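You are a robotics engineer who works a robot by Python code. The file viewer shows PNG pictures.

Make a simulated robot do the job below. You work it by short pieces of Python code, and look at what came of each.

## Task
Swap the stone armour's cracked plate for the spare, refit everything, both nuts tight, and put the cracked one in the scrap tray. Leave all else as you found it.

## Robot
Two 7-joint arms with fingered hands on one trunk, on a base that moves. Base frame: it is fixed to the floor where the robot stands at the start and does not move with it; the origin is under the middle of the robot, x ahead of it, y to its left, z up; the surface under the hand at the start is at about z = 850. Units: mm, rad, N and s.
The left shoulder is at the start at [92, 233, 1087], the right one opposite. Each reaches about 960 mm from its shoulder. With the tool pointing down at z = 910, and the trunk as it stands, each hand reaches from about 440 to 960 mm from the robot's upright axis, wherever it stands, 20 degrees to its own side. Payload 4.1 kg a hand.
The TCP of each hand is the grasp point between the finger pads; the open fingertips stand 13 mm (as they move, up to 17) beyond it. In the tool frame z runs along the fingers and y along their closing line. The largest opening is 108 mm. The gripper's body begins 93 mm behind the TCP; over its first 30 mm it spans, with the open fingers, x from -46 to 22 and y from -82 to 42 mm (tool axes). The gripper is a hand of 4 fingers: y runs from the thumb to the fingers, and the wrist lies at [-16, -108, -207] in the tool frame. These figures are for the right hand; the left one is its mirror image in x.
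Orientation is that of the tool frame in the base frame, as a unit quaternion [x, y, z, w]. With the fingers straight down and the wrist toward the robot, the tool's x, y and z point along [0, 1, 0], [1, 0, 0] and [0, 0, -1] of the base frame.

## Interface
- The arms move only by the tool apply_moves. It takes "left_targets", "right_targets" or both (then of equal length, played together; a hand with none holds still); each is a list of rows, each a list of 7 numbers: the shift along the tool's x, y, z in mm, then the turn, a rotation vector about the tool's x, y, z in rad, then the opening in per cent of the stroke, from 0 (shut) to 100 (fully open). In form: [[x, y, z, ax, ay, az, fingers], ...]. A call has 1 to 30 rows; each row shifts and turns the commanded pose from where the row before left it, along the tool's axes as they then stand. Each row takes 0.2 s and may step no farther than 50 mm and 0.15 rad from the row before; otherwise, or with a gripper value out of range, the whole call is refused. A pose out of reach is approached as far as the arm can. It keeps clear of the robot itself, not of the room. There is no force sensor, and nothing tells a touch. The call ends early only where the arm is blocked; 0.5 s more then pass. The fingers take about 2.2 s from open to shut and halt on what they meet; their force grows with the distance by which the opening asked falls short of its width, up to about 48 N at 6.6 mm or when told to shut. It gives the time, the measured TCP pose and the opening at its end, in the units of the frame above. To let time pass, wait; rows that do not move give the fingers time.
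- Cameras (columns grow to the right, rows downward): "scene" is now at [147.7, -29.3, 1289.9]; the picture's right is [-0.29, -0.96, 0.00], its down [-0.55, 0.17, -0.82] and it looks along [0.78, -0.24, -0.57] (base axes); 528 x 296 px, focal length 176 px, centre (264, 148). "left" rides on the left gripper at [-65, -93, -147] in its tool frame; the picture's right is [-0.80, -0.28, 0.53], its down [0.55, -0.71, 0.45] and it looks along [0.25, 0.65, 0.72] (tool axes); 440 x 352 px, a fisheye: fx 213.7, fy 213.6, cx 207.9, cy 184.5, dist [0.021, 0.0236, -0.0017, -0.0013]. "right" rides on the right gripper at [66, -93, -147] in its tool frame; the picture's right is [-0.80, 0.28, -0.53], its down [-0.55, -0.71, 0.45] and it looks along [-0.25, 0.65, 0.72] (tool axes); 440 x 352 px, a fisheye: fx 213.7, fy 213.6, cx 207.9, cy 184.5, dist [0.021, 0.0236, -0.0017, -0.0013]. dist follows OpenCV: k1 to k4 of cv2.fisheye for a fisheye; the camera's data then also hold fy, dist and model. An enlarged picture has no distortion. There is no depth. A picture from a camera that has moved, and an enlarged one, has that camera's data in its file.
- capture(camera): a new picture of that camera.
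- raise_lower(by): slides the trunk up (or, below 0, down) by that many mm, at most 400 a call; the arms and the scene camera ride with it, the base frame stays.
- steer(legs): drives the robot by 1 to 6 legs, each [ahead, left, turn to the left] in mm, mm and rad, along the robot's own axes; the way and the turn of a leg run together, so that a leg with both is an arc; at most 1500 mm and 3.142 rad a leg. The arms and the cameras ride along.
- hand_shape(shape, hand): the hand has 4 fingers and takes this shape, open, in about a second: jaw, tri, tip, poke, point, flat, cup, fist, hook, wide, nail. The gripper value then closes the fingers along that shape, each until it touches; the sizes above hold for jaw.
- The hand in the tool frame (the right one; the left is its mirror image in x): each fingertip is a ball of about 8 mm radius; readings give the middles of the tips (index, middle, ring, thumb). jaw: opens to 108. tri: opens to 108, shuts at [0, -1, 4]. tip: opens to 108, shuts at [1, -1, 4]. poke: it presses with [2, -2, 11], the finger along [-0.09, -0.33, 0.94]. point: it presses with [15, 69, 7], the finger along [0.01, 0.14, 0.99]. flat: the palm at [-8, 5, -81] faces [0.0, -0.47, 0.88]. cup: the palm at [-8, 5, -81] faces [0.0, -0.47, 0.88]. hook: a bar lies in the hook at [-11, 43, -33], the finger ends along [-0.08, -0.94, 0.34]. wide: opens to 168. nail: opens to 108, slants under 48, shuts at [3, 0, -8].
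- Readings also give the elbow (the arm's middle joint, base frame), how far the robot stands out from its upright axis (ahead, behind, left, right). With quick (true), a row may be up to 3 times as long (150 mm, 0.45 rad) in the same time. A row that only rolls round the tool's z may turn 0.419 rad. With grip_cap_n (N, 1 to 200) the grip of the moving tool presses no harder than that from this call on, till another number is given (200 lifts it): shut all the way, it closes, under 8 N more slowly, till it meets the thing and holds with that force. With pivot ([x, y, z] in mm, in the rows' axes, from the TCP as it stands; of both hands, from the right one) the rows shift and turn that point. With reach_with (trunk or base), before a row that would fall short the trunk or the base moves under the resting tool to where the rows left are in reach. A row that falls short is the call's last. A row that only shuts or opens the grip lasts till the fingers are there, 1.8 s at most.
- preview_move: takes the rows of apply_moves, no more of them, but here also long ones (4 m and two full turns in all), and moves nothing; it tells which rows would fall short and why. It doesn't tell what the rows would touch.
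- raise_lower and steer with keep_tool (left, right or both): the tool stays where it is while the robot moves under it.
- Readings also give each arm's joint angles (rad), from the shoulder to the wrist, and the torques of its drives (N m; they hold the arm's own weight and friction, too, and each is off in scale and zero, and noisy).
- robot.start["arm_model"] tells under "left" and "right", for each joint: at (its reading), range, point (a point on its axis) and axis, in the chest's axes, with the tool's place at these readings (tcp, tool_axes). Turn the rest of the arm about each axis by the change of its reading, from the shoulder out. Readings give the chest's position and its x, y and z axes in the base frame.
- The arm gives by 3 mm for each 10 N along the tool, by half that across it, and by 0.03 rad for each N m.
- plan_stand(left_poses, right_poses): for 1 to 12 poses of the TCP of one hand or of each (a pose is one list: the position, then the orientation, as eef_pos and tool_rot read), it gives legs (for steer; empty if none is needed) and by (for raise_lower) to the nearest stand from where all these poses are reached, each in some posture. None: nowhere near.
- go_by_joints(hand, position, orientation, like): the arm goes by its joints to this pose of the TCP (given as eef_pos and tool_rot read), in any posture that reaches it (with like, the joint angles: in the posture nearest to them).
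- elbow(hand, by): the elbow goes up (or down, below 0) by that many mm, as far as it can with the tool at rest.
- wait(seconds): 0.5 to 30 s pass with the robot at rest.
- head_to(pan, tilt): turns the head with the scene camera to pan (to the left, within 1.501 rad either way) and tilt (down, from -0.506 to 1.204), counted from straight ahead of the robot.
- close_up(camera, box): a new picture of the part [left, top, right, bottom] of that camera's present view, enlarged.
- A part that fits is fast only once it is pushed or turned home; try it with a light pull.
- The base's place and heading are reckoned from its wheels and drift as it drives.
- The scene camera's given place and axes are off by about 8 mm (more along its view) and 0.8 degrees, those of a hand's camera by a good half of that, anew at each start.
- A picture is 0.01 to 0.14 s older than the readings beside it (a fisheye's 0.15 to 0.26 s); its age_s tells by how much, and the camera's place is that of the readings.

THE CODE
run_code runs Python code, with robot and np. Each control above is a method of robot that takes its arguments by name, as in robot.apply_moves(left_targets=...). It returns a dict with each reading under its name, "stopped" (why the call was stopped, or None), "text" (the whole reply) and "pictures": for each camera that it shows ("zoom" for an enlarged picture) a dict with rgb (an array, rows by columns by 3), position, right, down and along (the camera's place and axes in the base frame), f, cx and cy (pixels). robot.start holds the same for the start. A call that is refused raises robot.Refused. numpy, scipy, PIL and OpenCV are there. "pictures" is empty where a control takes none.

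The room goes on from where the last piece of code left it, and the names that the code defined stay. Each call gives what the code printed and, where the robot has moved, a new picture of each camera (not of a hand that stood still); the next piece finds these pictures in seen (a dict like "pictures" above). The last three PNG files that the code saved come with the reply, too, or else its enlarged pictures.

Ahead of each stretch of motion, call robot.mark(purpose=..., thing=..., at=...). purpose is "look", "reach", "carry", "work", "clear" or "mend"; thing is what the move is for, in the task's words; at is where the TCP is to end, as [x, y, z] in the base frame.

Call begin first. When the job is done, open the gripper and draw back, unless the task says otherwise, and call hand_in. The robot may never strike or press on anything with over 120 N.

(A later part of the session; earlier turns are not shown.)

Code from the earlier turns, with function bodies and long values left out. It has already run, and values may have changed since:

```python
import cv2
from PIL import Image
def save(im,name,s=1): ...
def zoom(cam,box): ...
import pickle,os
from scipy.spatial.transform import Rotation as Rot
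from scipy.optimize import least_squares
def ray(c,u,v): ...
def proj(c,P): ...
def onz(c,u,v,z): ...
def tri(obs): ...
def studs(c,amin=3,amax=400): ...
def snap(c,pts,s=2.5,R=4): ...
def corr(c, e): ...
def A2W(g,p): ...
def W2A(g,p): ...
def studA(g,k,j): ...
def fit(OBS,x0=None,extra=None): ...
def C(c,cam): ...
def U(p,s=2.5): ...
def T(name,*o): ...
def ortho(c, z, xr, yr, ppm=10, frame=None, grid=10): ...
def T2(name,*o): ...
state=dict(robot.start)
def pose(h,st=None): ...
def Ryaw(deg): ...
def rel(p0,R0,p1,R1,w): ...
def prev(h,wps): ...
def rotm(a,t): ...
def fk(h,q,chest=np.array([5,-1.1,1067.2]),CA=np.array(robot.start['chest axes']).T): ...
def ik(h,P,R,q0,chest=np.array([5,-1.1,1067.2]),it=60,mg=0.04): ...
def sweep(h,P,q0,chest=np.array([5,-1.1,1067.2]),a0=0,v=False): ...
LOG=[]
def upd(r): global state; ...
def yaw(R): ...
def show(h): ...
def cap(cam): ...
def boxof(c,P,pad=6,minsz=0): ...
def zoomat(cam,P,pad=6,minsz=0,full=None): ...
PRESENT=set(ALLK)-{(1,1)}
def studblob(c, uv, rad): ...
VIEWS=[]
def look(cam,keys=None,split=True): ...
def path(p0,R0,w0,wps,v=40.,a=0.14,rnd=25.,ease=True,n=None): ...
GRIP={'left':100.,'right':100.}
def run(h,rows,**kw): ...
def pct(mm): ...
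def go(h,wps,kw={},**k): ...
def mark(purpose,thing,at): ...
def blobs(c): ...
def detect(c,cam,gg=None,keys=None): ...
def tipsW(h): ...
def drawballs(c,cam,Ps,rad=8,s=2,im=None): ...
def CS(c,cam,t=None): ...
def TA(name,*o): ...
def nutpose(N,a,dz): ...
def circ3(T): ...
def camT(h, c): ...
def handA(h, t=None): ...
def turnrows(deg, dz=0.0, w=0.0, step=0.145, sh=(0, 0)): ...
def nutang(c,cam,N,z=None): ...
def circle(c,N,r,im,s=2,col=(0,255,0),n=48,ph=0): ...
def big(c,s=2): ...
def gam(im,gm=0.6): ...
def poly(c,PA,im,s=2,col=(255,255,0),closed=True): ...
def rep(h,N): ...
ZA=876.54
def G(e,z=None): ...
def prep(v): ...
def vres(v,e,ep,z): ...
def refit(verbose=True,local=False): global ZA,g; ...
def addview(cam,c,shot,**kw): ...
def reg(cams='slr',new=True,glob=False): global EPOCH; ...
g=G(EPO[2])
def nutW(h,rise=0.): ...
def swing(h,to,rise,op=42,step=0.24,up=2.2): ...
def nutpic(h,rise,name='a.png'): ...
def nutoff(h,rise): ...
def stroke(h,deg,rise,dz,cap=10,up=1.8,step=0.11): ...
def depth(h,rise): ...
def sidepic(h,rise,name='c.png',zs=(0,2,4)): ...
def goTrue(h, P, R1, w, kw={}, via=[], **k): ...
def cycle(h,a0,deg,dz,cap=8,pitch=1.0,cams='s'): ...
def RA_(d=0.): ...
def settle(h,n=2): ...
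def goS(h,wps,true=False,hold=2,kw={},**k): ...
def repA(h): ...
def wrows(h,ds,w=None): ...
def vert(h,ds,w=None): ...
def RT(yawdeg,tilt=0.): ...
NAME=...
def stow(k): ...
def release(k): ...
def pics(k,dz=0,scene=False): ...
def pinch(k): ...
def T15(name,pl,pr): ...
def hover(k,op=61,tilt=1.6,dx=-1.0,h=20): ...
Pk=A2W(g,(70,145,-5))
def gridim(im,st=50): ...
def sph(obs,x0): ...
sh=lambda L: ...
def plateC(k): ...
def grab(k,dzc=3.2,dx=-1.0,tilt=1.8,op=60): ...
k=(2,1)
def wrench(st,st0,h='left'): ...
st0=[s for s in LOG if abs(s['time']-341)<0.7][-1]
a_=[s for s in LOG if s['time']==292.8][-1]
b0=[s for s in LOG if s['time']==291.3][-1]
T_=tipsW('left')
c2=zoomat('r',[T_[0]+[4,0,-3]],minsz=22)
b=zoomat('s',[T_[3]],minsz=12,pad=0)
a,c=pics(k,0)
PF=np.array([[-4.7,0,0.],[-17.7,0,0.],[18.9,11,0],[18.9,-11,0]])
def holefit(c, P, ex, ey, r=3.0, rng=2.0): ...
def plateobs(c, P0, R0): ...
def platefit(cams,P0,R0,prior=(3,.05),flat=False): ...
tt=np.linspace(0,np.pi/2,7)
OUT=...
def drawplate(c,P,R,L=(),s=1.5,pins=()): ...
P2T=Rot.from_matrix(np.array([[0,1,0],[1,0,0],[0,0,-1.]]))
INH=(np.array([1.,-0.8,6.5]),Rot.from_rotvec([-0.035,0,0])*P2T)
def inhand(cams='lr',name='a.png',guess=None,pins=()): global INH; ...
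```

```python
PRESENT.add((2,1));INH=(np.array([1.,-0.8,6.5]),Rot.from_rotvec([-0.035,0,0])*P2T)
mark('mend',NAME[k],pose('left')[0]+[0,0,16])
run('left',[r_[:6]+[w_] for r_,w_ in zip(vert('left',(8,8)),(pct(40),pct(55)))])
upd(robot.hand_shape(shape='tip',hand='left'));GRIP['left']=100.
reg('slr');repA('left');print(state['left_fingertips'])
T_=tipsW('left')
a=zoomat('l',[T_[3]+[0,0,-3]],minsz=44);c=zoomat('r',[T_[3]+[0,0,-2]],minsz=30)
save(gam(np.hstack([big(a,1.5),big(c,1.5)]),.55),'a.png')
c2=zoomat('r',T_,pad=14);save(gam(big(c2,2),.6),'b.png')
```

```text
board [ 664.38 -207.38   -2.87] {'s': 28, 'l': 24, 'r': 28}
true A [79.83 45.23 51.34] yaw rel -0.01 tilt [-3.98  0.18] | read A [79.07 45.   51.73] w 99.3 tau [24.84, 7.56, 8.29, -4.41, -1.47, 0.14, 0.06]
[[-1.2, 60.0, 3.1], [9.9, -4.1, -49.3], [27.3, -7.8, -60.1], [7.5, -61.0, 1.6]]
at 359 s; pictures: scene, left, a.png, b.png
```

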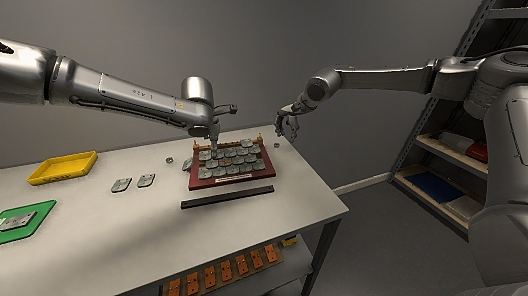

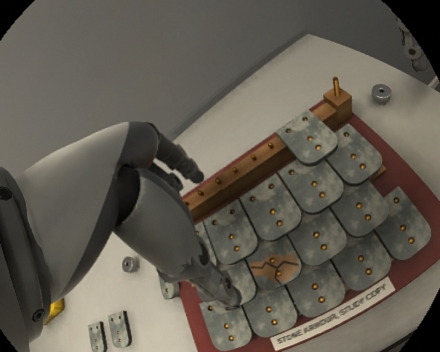

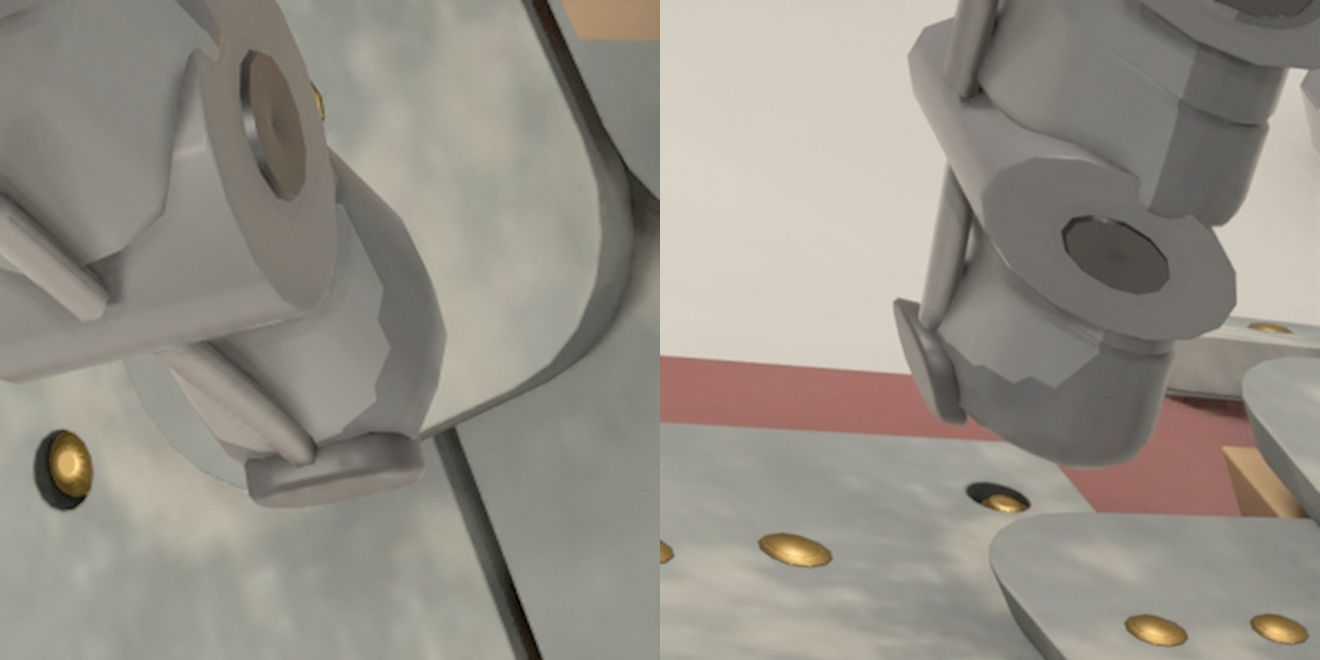

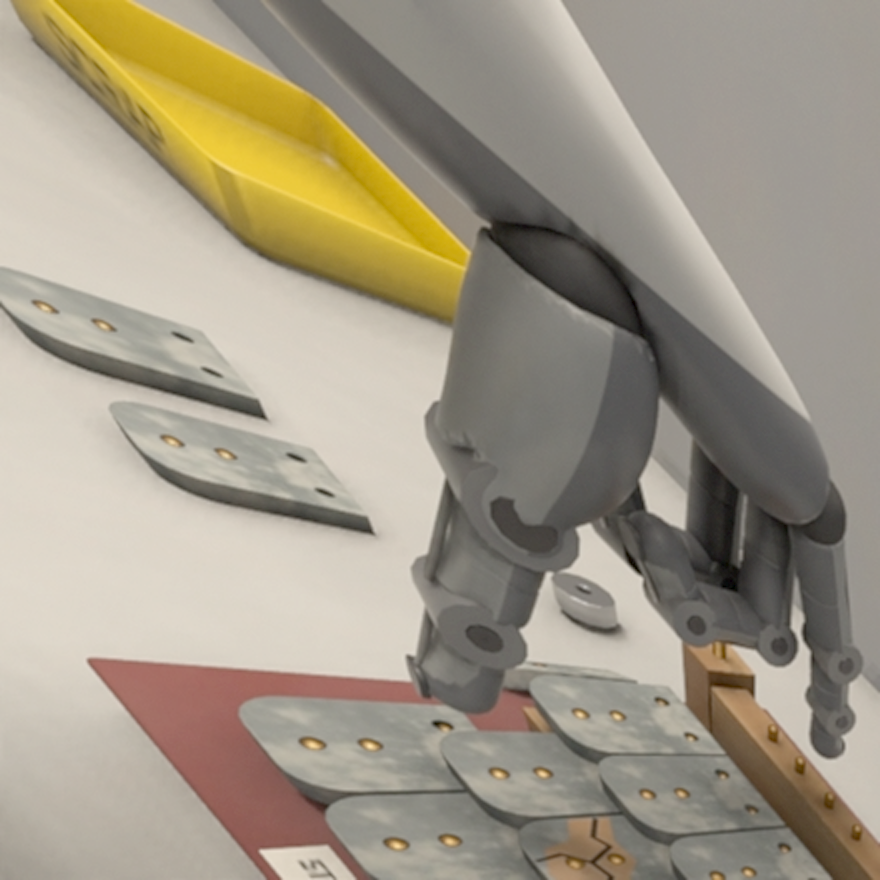

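```python
PC=plateC(k);P=A2W(g,PC+[-0.3,-1,17]);Rk=RT(np.degrees(g[3]),2.8);mark('reach',NAME[k],P)
p,R=handA('left')
rows=[[0,0,0,0,0,0,pct(60)]]+path(p,R,pct(60),[(P,Rk,pct(60))],v=7)+[[0,0,0,0,0,0,pct(60)]]*2
run('left',rows);reg('slr');repA('left');print(state['left_fingertips'])
T_=tipsW('left')
a=zoomat('l',[T_[0]+[3,0,3]],minsz=44);c=zoomat('r',[T_[0]+[3,0,3]],minsz=24)
save(gam(np.hstack([big(a,1.5),big(c,1.5)]),.55),'a.png')
c2=zoomat('r',T_,pad=14);save(gam(big(c2,2),.6),'b.png')
```

```text
board [ 664.23 -206.93   -2.84] {'s': 26, 'l': 25, 'r': 27}
true A [81.64 43.39 33.67] yaw rel -0.02 tilt [-2.99  0.12] | read A [80.41 43.56 33.83] w 63.2 tau [25.4, 8.06, 8.34, -3.95, -1.49, 0.08, 0.07]
[[0.0, 38.1, 4.9], [9.5, -3.4, -50.3], [27.3, -7.8, -60.1], [3.9, -38.4, 2.2]]
at 363 s; pictures: scene, left, a.png, b.png
```

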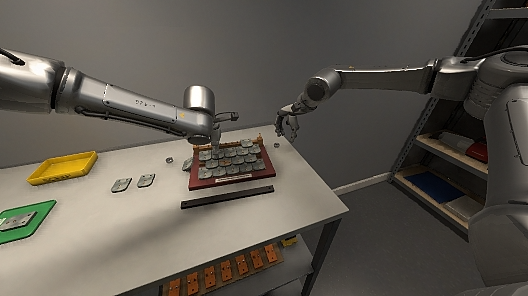

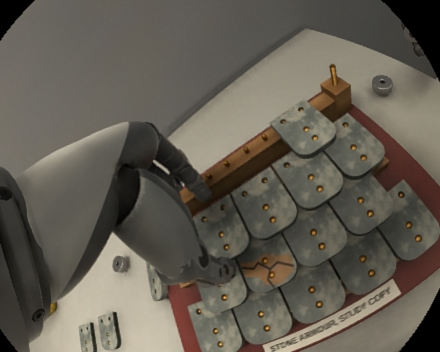

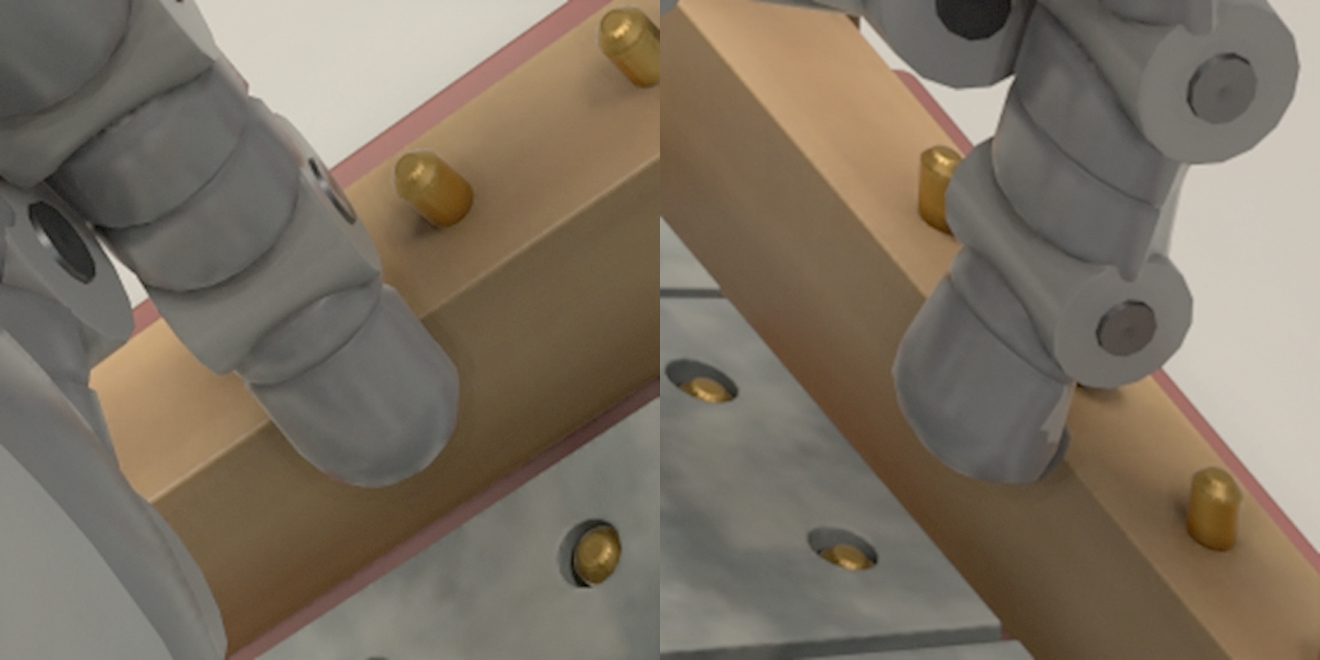

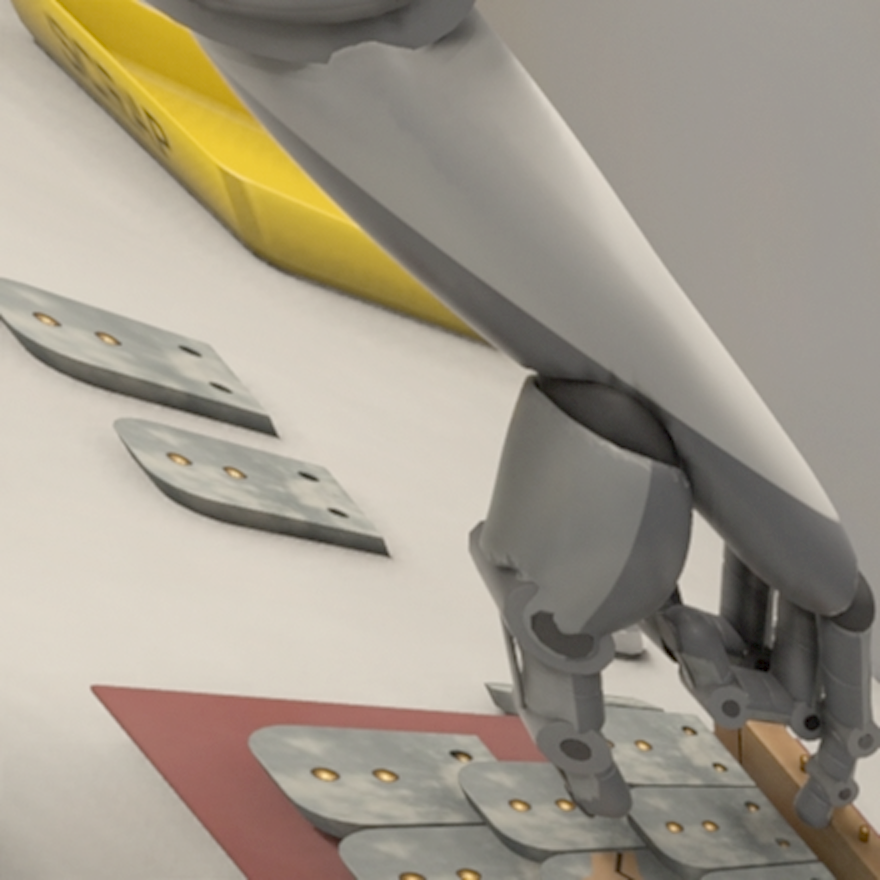

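```python
P=A2W(g,PC+[-1.6,-1.8,3.4]);mark('reach',NAME[k],P);st0=state
goS('left',[(P+[0,0,9],Rk,GRIP['left']),(P,Rk,GRIP['left'])],true=True,v=4,hold=2)
reg('slr');repA('left');print(state['left_fingertips'])
for b_ in wrench(state,st0):print(b_)
def tippics(name='a.png'):
    T_=tipsW('left');c=zoomat('r',[T_[3]+[0,0,-6]],minsz=22);c2=zoomat('r',[T_[0]+[2,0,-3]],minsz=22)
    save(gam(np.hstack([big(c,1.5),big(c2,1.5)]),.55),name)
tippics('b.png');_=pics(k,0)
```

```text
board [ 664.68 -207.59   -2.89] {'s': 26, 'l': 24, 'r': 27}
true A [76.33 45.27 21.16] yaw rel -0.01 tilt [-2.71 -0.  ] | read A [75.96 44.58 20.63] w 63.4 tau [22.8, 6.23, 7.36, -3.52, -1.07, 0.02, -0.01]
[[0.0, 38.1, 4.9], [9.5, -3.4, -50.3], [27.3, -7.8, -60.1], [4.8, -39.4, 2.6]]
(-45, array([ 0.2, -0.2, -4.4]), 1.58)
(-20, array([ 0.5, -0.3, -4.4]), 1.51)
(0, array([ 0.7, -0.3, -4.3]), 1.48)
(20, array([ 0.9, -0.4, -4.3]), 1.47)
(45, array([ 1.2, -0.5, -4.2]), 1.48)
at 365 s; pictures: scene, left, b.png, a.png
```

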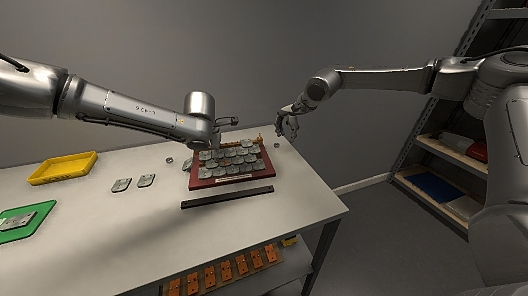

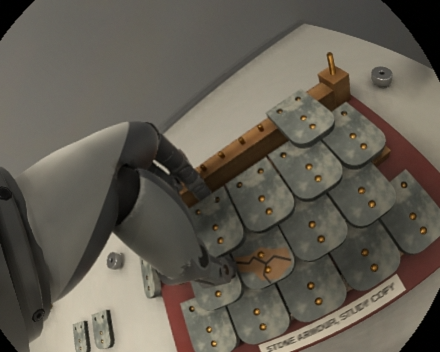

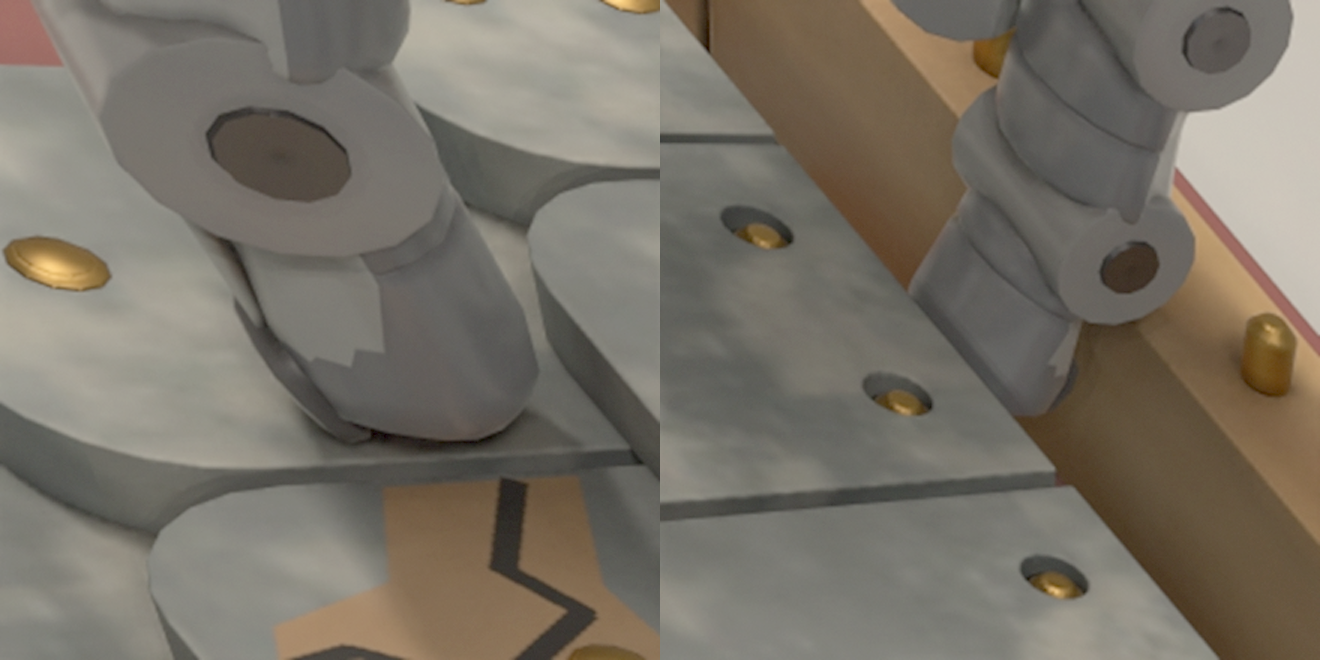

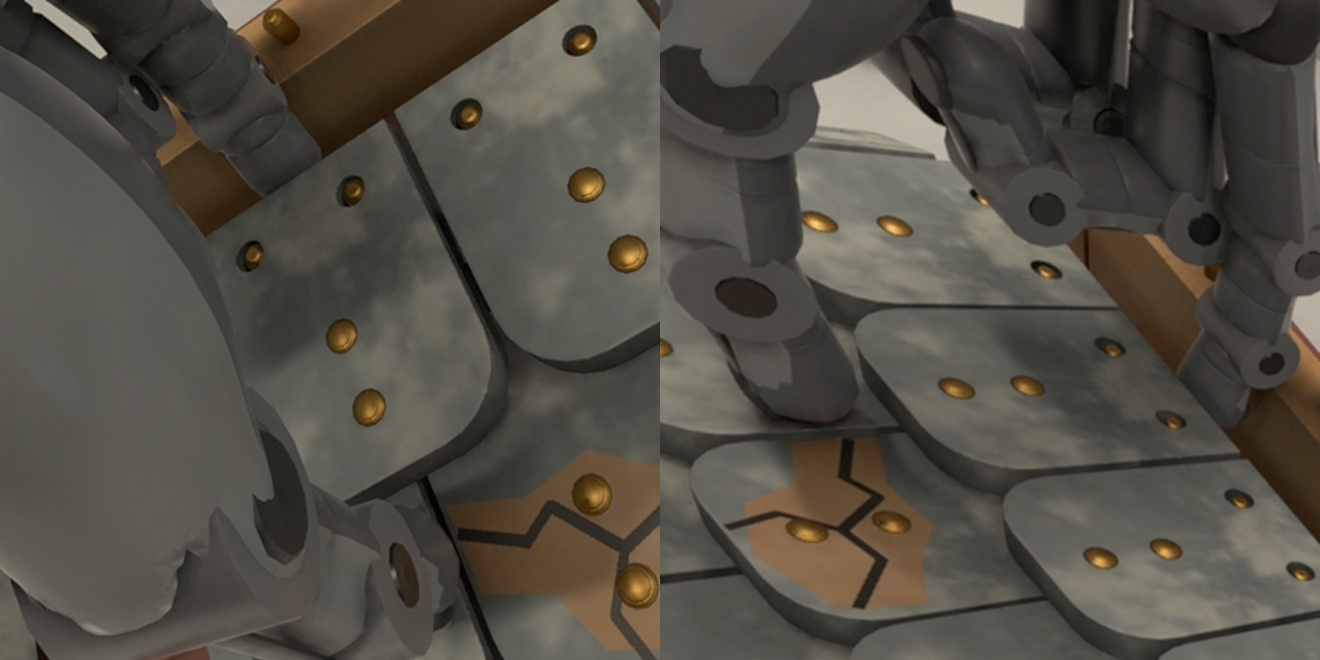

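```python
mark('reach',NAME[k],A2W(g,PC+[0,-1.5,5]))
d=Rot.from_euler('z',g[3]).apply([1.8,-0.2,0]);rows=wrows('left',[d,d,(0,0,0)]);rows[0][6]=pct(58);rows[1][6]=rows[2][6]=pct(56)
run('left',rows);reg('sl');pa=repA('left');print(state['left_fingertips'])
if abs(pa[0]-PC[0])<1.6:
    run('left',[[0,0,0,0,0,0,0]],grip_cap_n=8);reg('slr');repA('left');print(state['left_fingertips'])
    _=inhand()
tippics('b.png')
```

```text
board [ 664.47 -207.52   -2.95] {'s': 26, 'l': 25}
true A [81.12 45.67 20.88] yaw rel -0.00 tilt [-2.78  0.01] | read A [81.2  45.45 20.93] w 57.6 tau [23.04, 7.11, 7.15, -3.43, -1.37, 0.02, 0.1]
[[-0.2, 35.2, 3.5], [9.5, -3.4, -50.3], [27.3, -7.8, -60.1], [3.9, -37.4, 3.2]]
board [ 664.79 -207.34   -2.88] {'s': 26, 'l': 25, 'r': 27}
true A [81.68 45.69 20.98] yaw rel -0.03 tilt [-2.72 -0.01] | read A [81.34 45.38 20.93] w 53.9 tau [23.18, 6.44, 7.47, -3.37, -1.11, 0.03, -0.03]
[[0.5, 30.6, 3.9], [9.9, -4.4, -54.1], [27.6, -7.7, -62.3], [3.9, -37.4, 3.2]]
plate in tool [ 0.14 -1.23  4.71] rot [-1.49 -0.08 -0.67] front/back edge z 5.44 3.99 | A [80.23 45.82 16.33] roll,pitch,yaw [-0.21  1.23  0.65] rms 0.16 [4, 4]
at 367 s; pictures: scene, left, a.png, b.png
```

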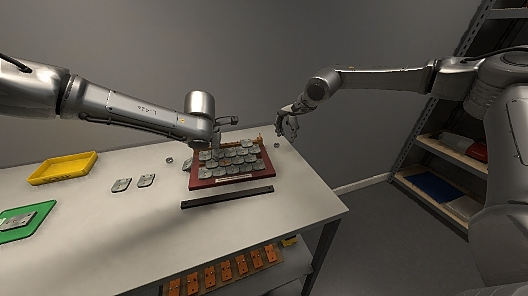

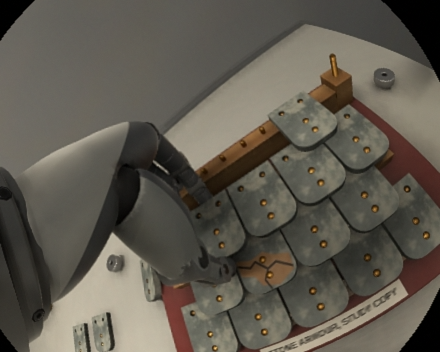

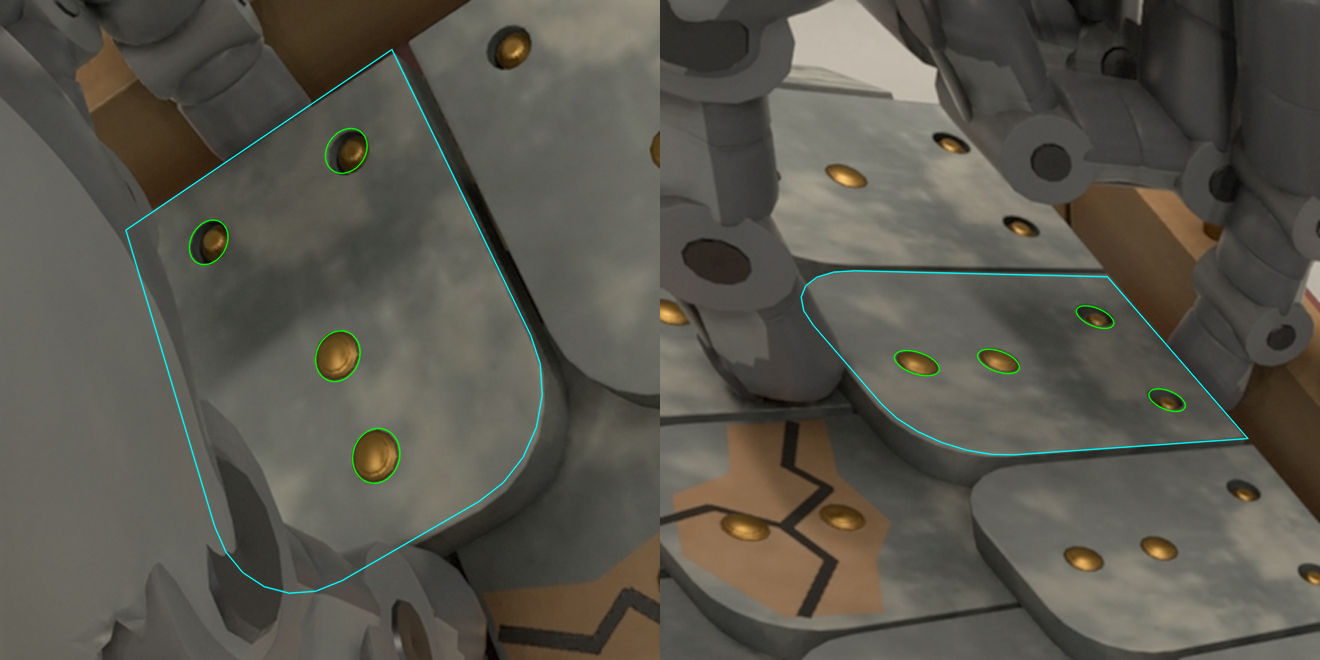

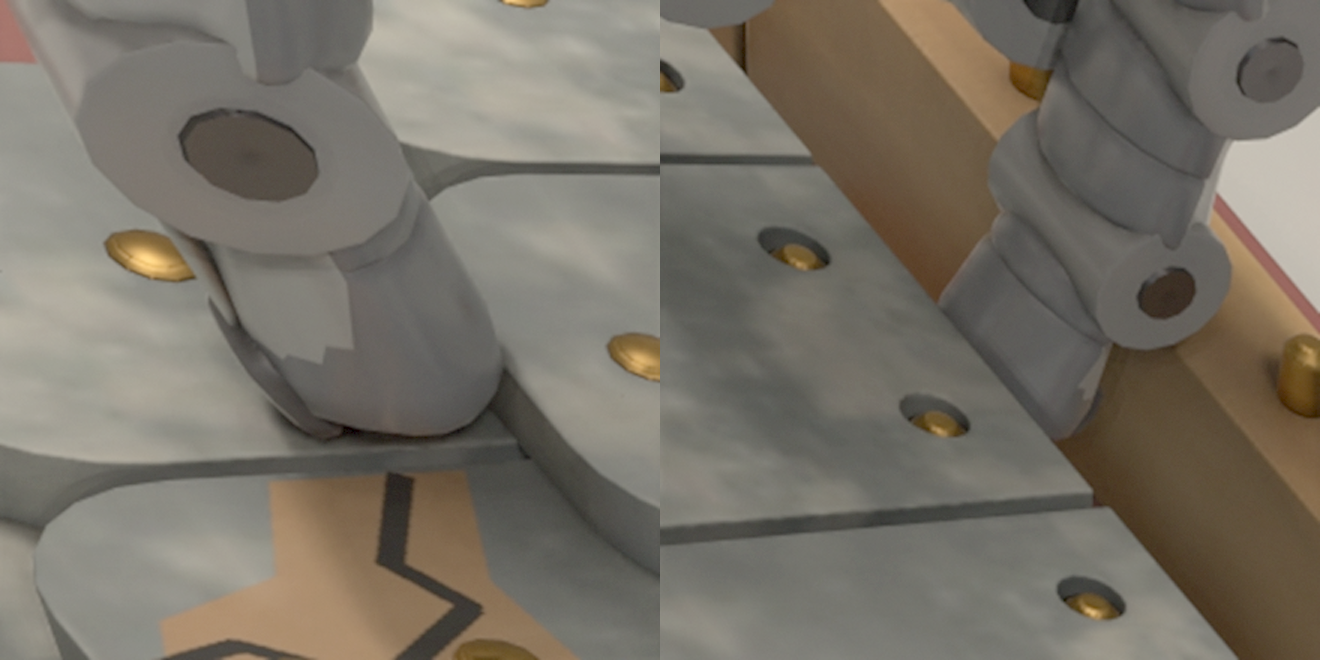

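```python
PRESENT.discard(k);mark('carry',NAME[k],pose('left')[0]+[0,0,13])
run('left',vert('left',(1,1,1,1,2,2,3,3,3,0)));reg('slr');repA('left');print(state['left_fingertips'])
_=inhand();tippics('b.png')
```

```text
board [ 664.33 -206.88   -2.83] {'s': 26, 'l': 24, 'r': 25}
true A [81.92 45.61 37.45] yaw rel -0.23 tilt [-2.49 -0.01] | read A [80.82 45.72 36.63] w 50.5 tau [25.45, 7.89, 8.54, -4.43, -1.45, 0.08, 0.05]
[[0.5, 30.6, 3.9], [10.1, -3.2, -63.4], [27.0, -4.4, -70.6], [2.9, -35.9, 4.0]]
plate in tool [ 0.79 -1.48  7.03] rot [-2.72  1.77 -0.33] front/back edge z 8.36 5.7 | A [80.13 46.39 30.48] roll,pitch,yaw [ 1.64 -0.24  0.07] rms 0.17 [4, 4]
at 370 s; pictures: scene, left, a.png, b.png
```

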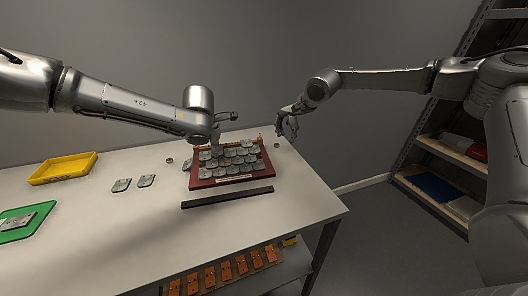

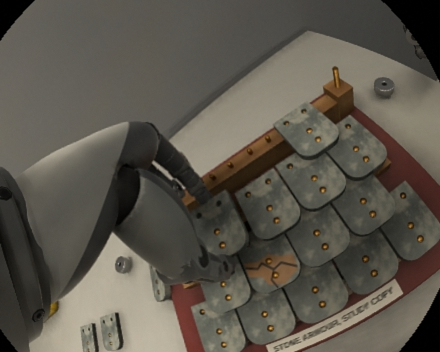

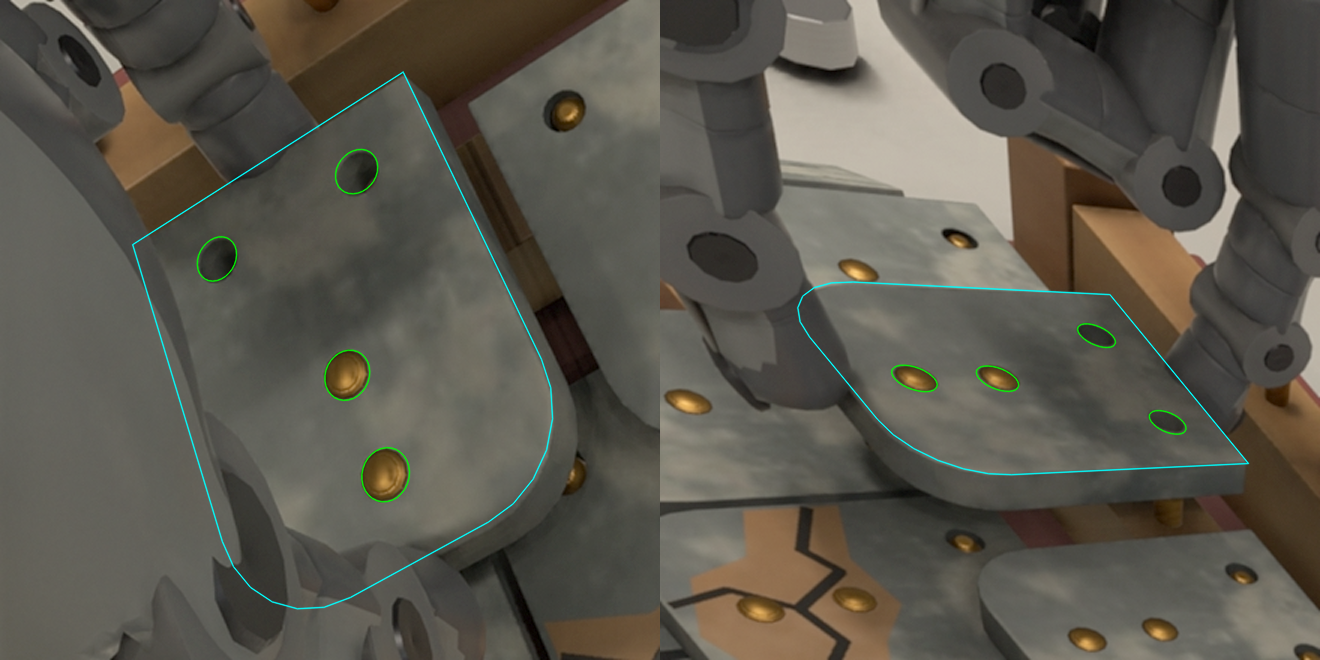

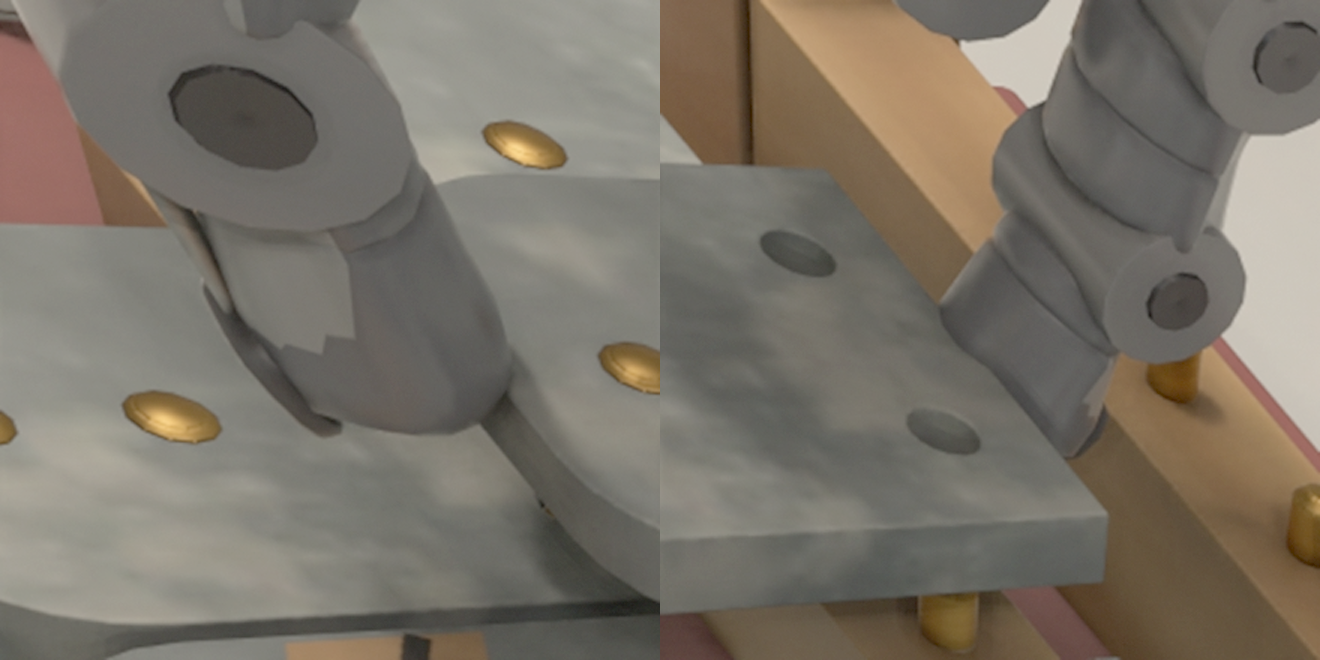

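```python
ZT_=ZA-28.8
b=CS(zoomat('s',[np.array([563,-40,ZT_]),np.array([563,-325,ZT_+10])],pad=6),'s')
BF=np.array([563,-182,ZT_+10,np.radians(-2.5)])
save(ortho(b,0,(-30,30),(-150,150),ppm=4,frame=BF),'c.png')
```

```text
at 370 s; pictures: c.png
```

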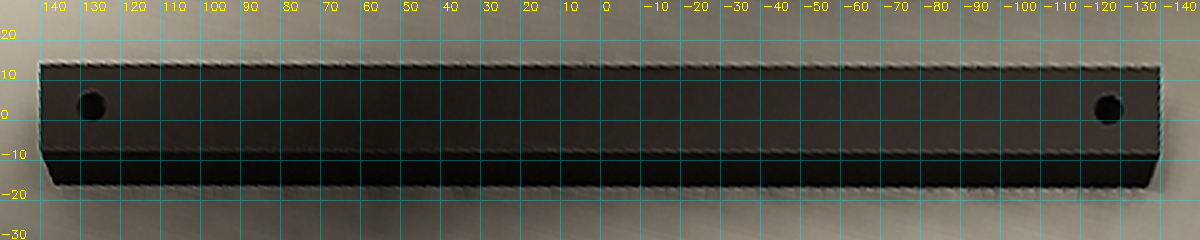

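```python
BF=np.array([566.1,-182.1,ZT_+10,np.radians(-2.7)])
def handfor(Pp,Rp,inh=None):
    t,Rr=inh or INH;R=Rp*Rr.inv();return Pp-R.apply(t),R
def tobar(k,yb,via=None):
    Pp=A2W(BF,(0,yb,8));Rp=Rot.from_euler('z',BF[3]);P,R1=handfor(Pp,Rp);p,R=pose('left');mark('carry',NAME[k],P)
    if via is None:via=[(np.r_[p[:2]+(P[:2]-p[:2])*0.45,p[2]-2],R1,0)]
    goS('left',via+[(P+[4,0,20],R1,0),(P+[0,0,8],R1,0)],v=24,rnd=20,hold=0)
    p,R=pose('left');print('w',state['left_width'],p-P)
    if state['left_width']<40:print('LOST');return False
    run('left',wrows('left',[(P-p+[0,0,-1.5])*x for x in (.45,.35,.2,0)]));show('left');return True
ok=tobar((2,1),95)
Pp=A2W(BF,(0,95,8))
a=zoomat('l',[Pp],minsz=116);save(gam(big(a,1.5),.8),'a.png');b=zoomat('s',[Pp],minsz=36);save(gam(big(b,1.5),.8),'b.png')
```

```text
w 5.1 [-0.86 -0.32  8.26]
LOST
at 372 s; pictures: scene, left, a.png, b.png
```

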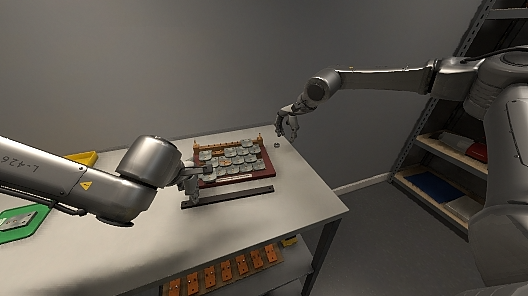

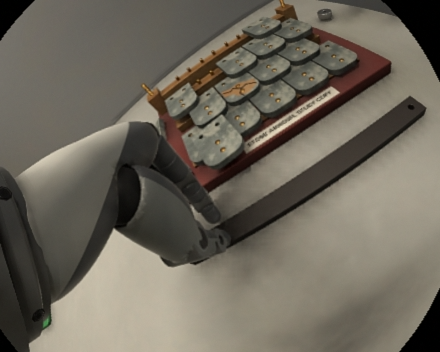

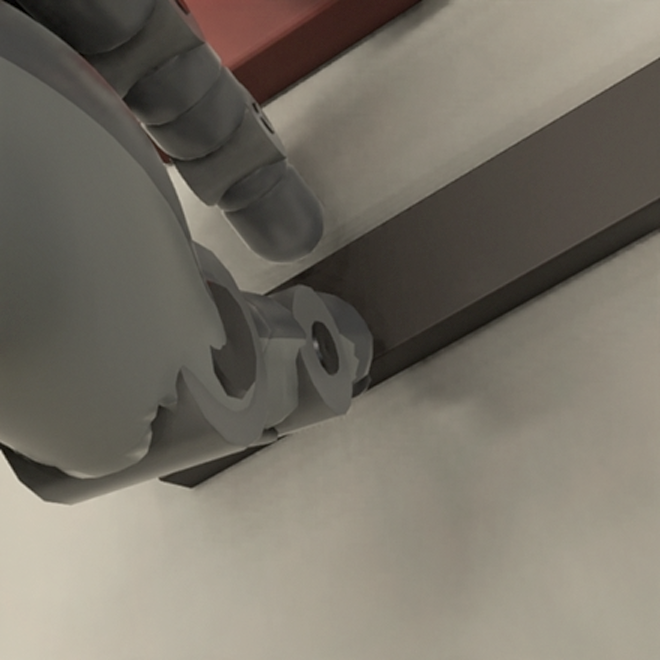

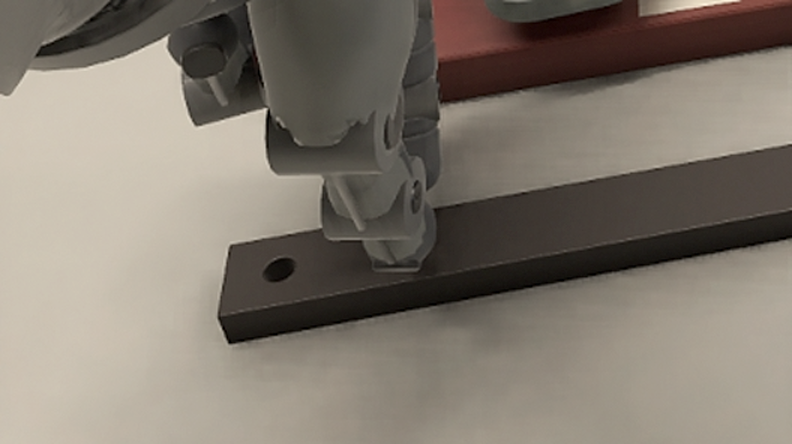

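```python
import glob,json
fs=sorted(glob.glob('*.png'),key=os.path.getmtime);print(len(fs),fs[-12:])
im=Image.open([f for f in fs if 'zoom' in f][-1]);print(im.info)
print([f for f in os.listdir('.') if not f.endswith('.png')][:10])
Pk=A2W(g,(0,75,8))
a=zoomat('l',[Pk],minsz=90);c=zoomat('r',[Pk],minsz=60);save(gam(np.hstack([big(a,1.5),big(c,1.5)]),.8),'a.png')
```

```text
3 ['c.png', 'a.png', 'b.png']
Traceback (most recent call last):
  File "code82", line 4, in <module>
    im=Image.open([f for f in fs if 'zoom' in f][-1]);print(im.info)
                  ~~~~~~~~~~~~~~~~~~~~~~~~~~~~~~^^^^
IndexError: list index out of range
at 372 s; pictures: none, as the robot has not moved
```

```python
Pk=A2W(g,(0,75,8))
a=zoomat('l',[Pk],minsz=90);c=zoomat('r',[Pk],minsz=60);save(gam(np.hstack([big(a,1.5),big(c,1.5)]),.8),'a.png')
for s_ in LOG:
    if s_['time']>278:
        t=np.array(s_['left_fingertips']);print(s_['time'],s_['left_shape'],s_['left_width'],W2A(g,s_['left_eef_pos']).round(0),t[0],t[1],t[2][1:],t[3])
```

```text
278.5 tri 35.1 [138.  -1.  39.] [-9.5 25.5  3.6] [ 8.4 26.8  3.7] [ -7.6 -59.9] [  2.1 -25.5   3.6]
280.2 tri 16.5 [138.  -1.  40.] [-9.  15.3  4.1] [ 9.3 15.7  4.5] [ -7.9 -62.8] [ -0.2 -16.2   3.5]
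282.3 tri 15.6 [139.  -1.  59.] [-9.  15.3  4.1] [ 9.  15.8  3.6] [ -3.7 -70.6] [ -0.2 -16.2   3.5]
285.8 tri 13.0 [-102.   20.   -1.] [-9.5 14.5  2.8] [10.  14.8  4. ] [ -3.7 -70.6] [  0.7 -15.9   2.9]
287.1 tri 14.4 [-103.   20.  -14.] [-9.5 14.5  2.8] [10.  15.4  3.8] [ -3.7 -70.6] [  0.7 -15.9   2.9]
288.8 tri 37.9 [-103.   20.  -14.] [-8.7 25.5  4.1] [ 9.7 24.5  4.2] [ -7.6 -59.7] [  1.9 -26.7   2.9]
291.3 tri 68.5 [121.  68.  48.] [-8.3 43.2  3.7] [ 9.2 42.9  3.3] [ -7.6 -59.7] [  5.2 -42.5   3.7]
292.8 tri 63.6 [120.  65.  30.] [-8.6 40.5  4. ] [ 8.6 39.9  3.9] [ -7.7 -58.7] [  3.8 -39.1   3.2]
293.7 tri 63.9 [118.  64.  29.] [-8.6 40.5  4. ] [ 8.6 39.9  3.9] [ -7.7 -58.7] [  4.6 -37.6   2.1]
296.6 tri 52.5 [116.  64.  29.] [-8.8 34.   4.8] [ 9.2 33.9  3.8] [ -6.6 -70.2] [  2.1 -33.7   2.4]
298.5 tri 51.2 [117.  64.  44.] [-9.9 33.8  3.7] [ 9.2 33.9  3.8] [ -5.3 -70.9] [  2.1 -33.7   2.4]
302.2 tri 51.2 [ 33. 359.  -4.] [-9.9 33.8  3.7] [ 9.2 33.9  3.8] [ -5.3 -70.9] [  2.1 -33.7   2.4]
303.4 tri 51.4 [ 35. 359. -14.] [-9.9 33.8  3.7] [ 9.2 33.9  3.8] [ -5.3 -70.9] [  2.1 -33.7   2.4]
304.9 tri 67.9 [ 34. 359. -15.] [-8.9 41.   4.2] [ 9.6 42.7  3.6] [ -7.8 -59.6] [  4.2 -41.4   2.9]
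308.8 tri 66.8 [117.  19.  45.] [-8.9 41.   4.2] [ 8.5 40.3  4.4] [ -8.3 -60.5] [  4.2 -41.4   2.9]
310.1 tri 62.1 [118.  21.  29.] [-9.3 38.9  4.4] [ 9.2 39.5  4. ] [ -7.2 -60.8] [  4.1 -38.9   2.2]
312.6 tri 51.9 [118.  21.  29.] [-9.9 33.2  3.6] [ 8.7 33.2  4.5] [ -7.1 -66.8] [  3.1 -34.6   2.9]
314.5 tri 50.6 [119.  22.  46.] [-9.9 33.2  3.6] [ 8.7 33.2  4.5] [ -5.  -70.6] [  3.1 -34.6   2.9]
318.2 tri 51.0 [ 36. 291.  -3.] [-9.9 33.2  3.6] [ 8.7 33.2  4.5] [ -5.  -70.6] [  3.1 -34.6   2.9]
319.1 tri 51.0 [ 35. 290. -15.] [-9.9 33.2  3.6] [ 8.7 33.2  4.5] [ -5.  -70.6] [  3.1 -34.6   2.9]
320.8 tri 62.3 [ 35. 290. -15.] [-9.2 39.8  4.1] [ 9.5 41.2  4.2] [ -6.5 -61.6] [  4.  -36.1   2.3]
325.3 tri 64.0 [120. -24.  47.] [-9.1 39.8  3. ] [ 9.5 41.2  4.2] [ -7.1 -59.4] [  4.2 -40.6   3.5]
327.0 tri 63.4 [116. -26.  29.] [-9.2 39.2  3.7] [ 8.9 39.5  3.8] [ -7.1 -59.4] [  4.4 -39.2   2.9]
329.5 tri 51.4 [117. -26.  29.] [-9.  33.1  3.8] [ 8.9 34.   5.2] [ -6.7 -67.4] [  3.8 -35.2   2.7]
331.4 tri 50.1 [116. -27.  44.] [-9.9 33.1  5.2] [ 9.4 33.6  4.5] [ -3.5 -71. ] [  3.8 -35.2   2.7]
335.0 tri 0.2 [ 40. 225.  -3.] [-9.   2.7  4.4] [9.5 1.8 4.1] [ -6.9 -60.7] [-1.4 -6.7  2.4]
336.3 tri 0.2 [ 40. 224. -15.] [-9.   2.7  4.4] [9.5 1.8 4.1] [ -5.  -71.1] [-0.3 -5.6  2. ]
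337.8 tri 68.8 [ 41. 224. -14.] [-10.2  41.3   3.9] [ 9.3 45.1  3.6] [ -7.5 -60.2] [  4.5 -40.6   3. ]
340.8 tri 61.3 [80. 44. 34.] [-9.4 37.7  4.9] [ 9.1 39.7  3.9] [ -7.5 -60.2] [  4.4 -39.    3.1]
342.2 tri 60.8 [78. 42. 23.] [-9.4 37.7  4.9] [ 8.7 35.1  3.4] [ -7.5 -60.2] [  4.1 -37.9   2.5]
343.5 tri 52.8 [80. 43. 23.] [-8.6 34.6  3.7] [ 9.  34.7  4. ] [ -7.8 -64.9] [  3.2 -34.9   3. ]
344.6 tri 52.7 [80. 42. 23.] [-10.3  34.1   3.3] [ 9.  34.7  4. ] [ -6.1 -69.1] [  3.2 -34.9   3. ]
345.4 tri 53.0 [80. 43. 23.] [-10.3  34.1   3.3] [ 9.  34.7  4. ] [ -6.1 -69.1] [  2.6 -34.6   2.7]
346.5 tri 55.9 [81. 42. 22.] [-11.   36.1   4.1] [ 8.1 32.9  2.7] [ -6.1 -69.1] [  3.9 -35.7   3.5]
347.2 tri 53.8 [81. 42. 22.] [-8.8 33.6  4. ] [ 9.6 33.8  4.1] [ -7.8 -60.1] [  2.7 -35.1   2.7]
349.5 tri 27.9 [79. 44. 37.] [-9.3 22.3  3.6] [ 9.4 22.3  3.2] [ -7.8 -60.1] [  0.8 -21.5   2.9]
351.1 tri 27.2 [79. 44. 52.] [-9.8 22.2  3.3] [ 8.7 21.1  3.8] [ -7.8 -60.1] [  0.8 -21.6   3.7]
352.2 tip 99.3 [79. 44. 52.] [-1.2 60.   3.1] [  9.9  -4.1 -49.3] [ -7.8 -60.1] [  7.5 -61.    1.6]
363.0 tip 63.2 [80. 43. 34.] [ 0.  38.1  4.9] [  9.5  -3.4 -50.3] [ -7.8 -60.1] [  3.9 -38.4   2.2]
364.7 tip 63.4 [76. 44. 21.] [ 0.  38.1  4.9] [  9.5  -3.4 -50.3] [ -7.8 -60.1] [  4.8 -39.4   2.6]
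365.8 tip 57.6 [81. 45. 21.] [-0.2 35.2  3.5] [  9.5  -3.4 -50.3] [ -7.8 -60.1] [  3.9 -37.4   3.2]
366.7 tip 53.9 [82. 45. 21.] [ 0.5 30.6  3.9] [  9.9  -4.4 -54.1] [ -7.7 -62.3] [  3.9 -37.4   3.2]
369.9 tip 50.5 [81. 46. 37.] [ 0.5 30.6  3.9] [ 10.1  -3.2 -63.4] [ -4.4 -70.6] [  2.9 -35.9   4. ]
372.4 tip 5.1 [-99. 114.   4.] [-0.8  8.9  4.6] [  9.1  -4.5 -51.1] [ -6.4 -60.1] [ -0.1 -12.6   4.3]
at 372 s; pictures: a.png
```

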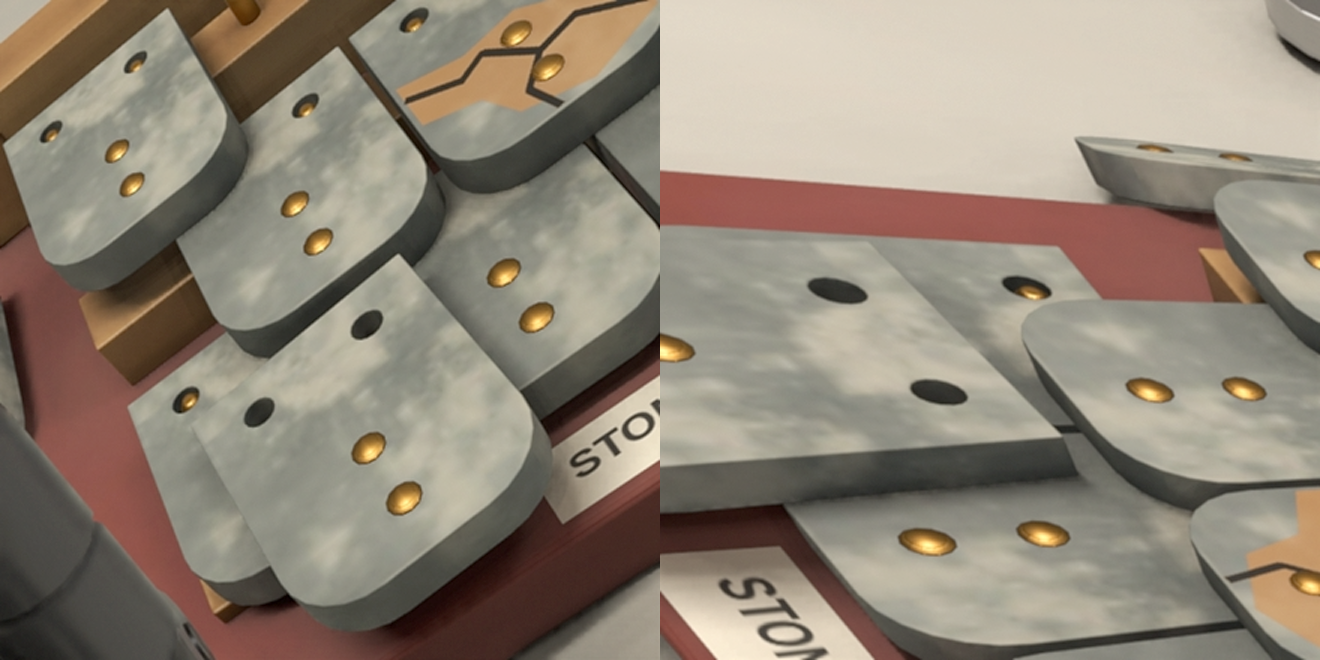

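```python
k=(2,2);PRESENT-= {(0,0),(0,1)};INH=(np.array([0.5,-1.3,5.0]),Rot.from_rotvec([-0.05,0,0])*P2T)
def hoverT(k,via,tilt=3.3):
    P=A2W(g,plateC(k)+[-0.8,-1.5,17]);Rk=RT(np.degrees(g[3]),tilt);mark('reach',NAME[k],P)
    goS('left',via+[(P+[-10,0,22],Rk,pct(60)),(P+[0,0,9],Rk,pct(60)),(P,Rk,pct(60))],v=28,rnd=25,hold=2)
    reg('slr');repA('left');print(plateC(k),state['left_fingertips'])
def downT(k,tilt=3.3,dx=-0.6,dz=2.8):
    global st0
    PC=plateC(k);P=A2W(g,PC+[dx,-1.5,dz]);Rk=RT(np.degrees(g[3]),tilt);mark('reach',NAME[k],P);st0=state
    goS('left',[(P+[0,0,9],Rk,GRIP['left']),(P,Rk,GRIP['left'])],true=True,v=4,hold=1)
    reg('slr');pa=repA('left');print(pa-PC,state['left_fingertips'],wrench(state,st0)[2]);return pa-PC
p,R=pose('left')
hoverT(k,[(p+[5,-5,42],R,pct(30))]);e=downT(k);tippics('b.png')
```

```text
board [ 664.63 -207.35   -2.95] {'s': 20, 'l': 21, 'r': 21}
true A [81.02 -1.33 34.99] yaw rel 0.21 tilt [-3.29  0.44] | read A [79.99 -2.03 32.93] w 57.8 tau [24.78, 8.41, 8.23, -4.65, -1.53, 0.02, 0.09]
[80.7   0.   16.14] [[-0.2, 37.0, 5.0], [9.1, -4.5, -51.1], [27.2, -6.4, -60.1], [4.0, -37.2, 3.1]]
board [ 664.24 -207.18   -2.9 ] {'s': 20, 'l': 21, 'r': 20}
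true A [81.44 -1.36 20.59] yaw rel 0.12 tilt [-3.74  0.54] | read A [80.39 -2.55 19.53] w 60.5 tau [21.43, 5.82, 6.63, -2.22, -0.9, 0.38, 0.15]
[ 0.74 -1.36  4.45] [[-0.2, 37.0, 5.0], [9.1, -4.5, -51.1], [27.2, -6.4, -60.1], [4.1, -37.4, 2.7]] (0, array([-0.7, -1.6, -6.4]), 1.47)
at 377 s; pictures: scene, left, b.png
```

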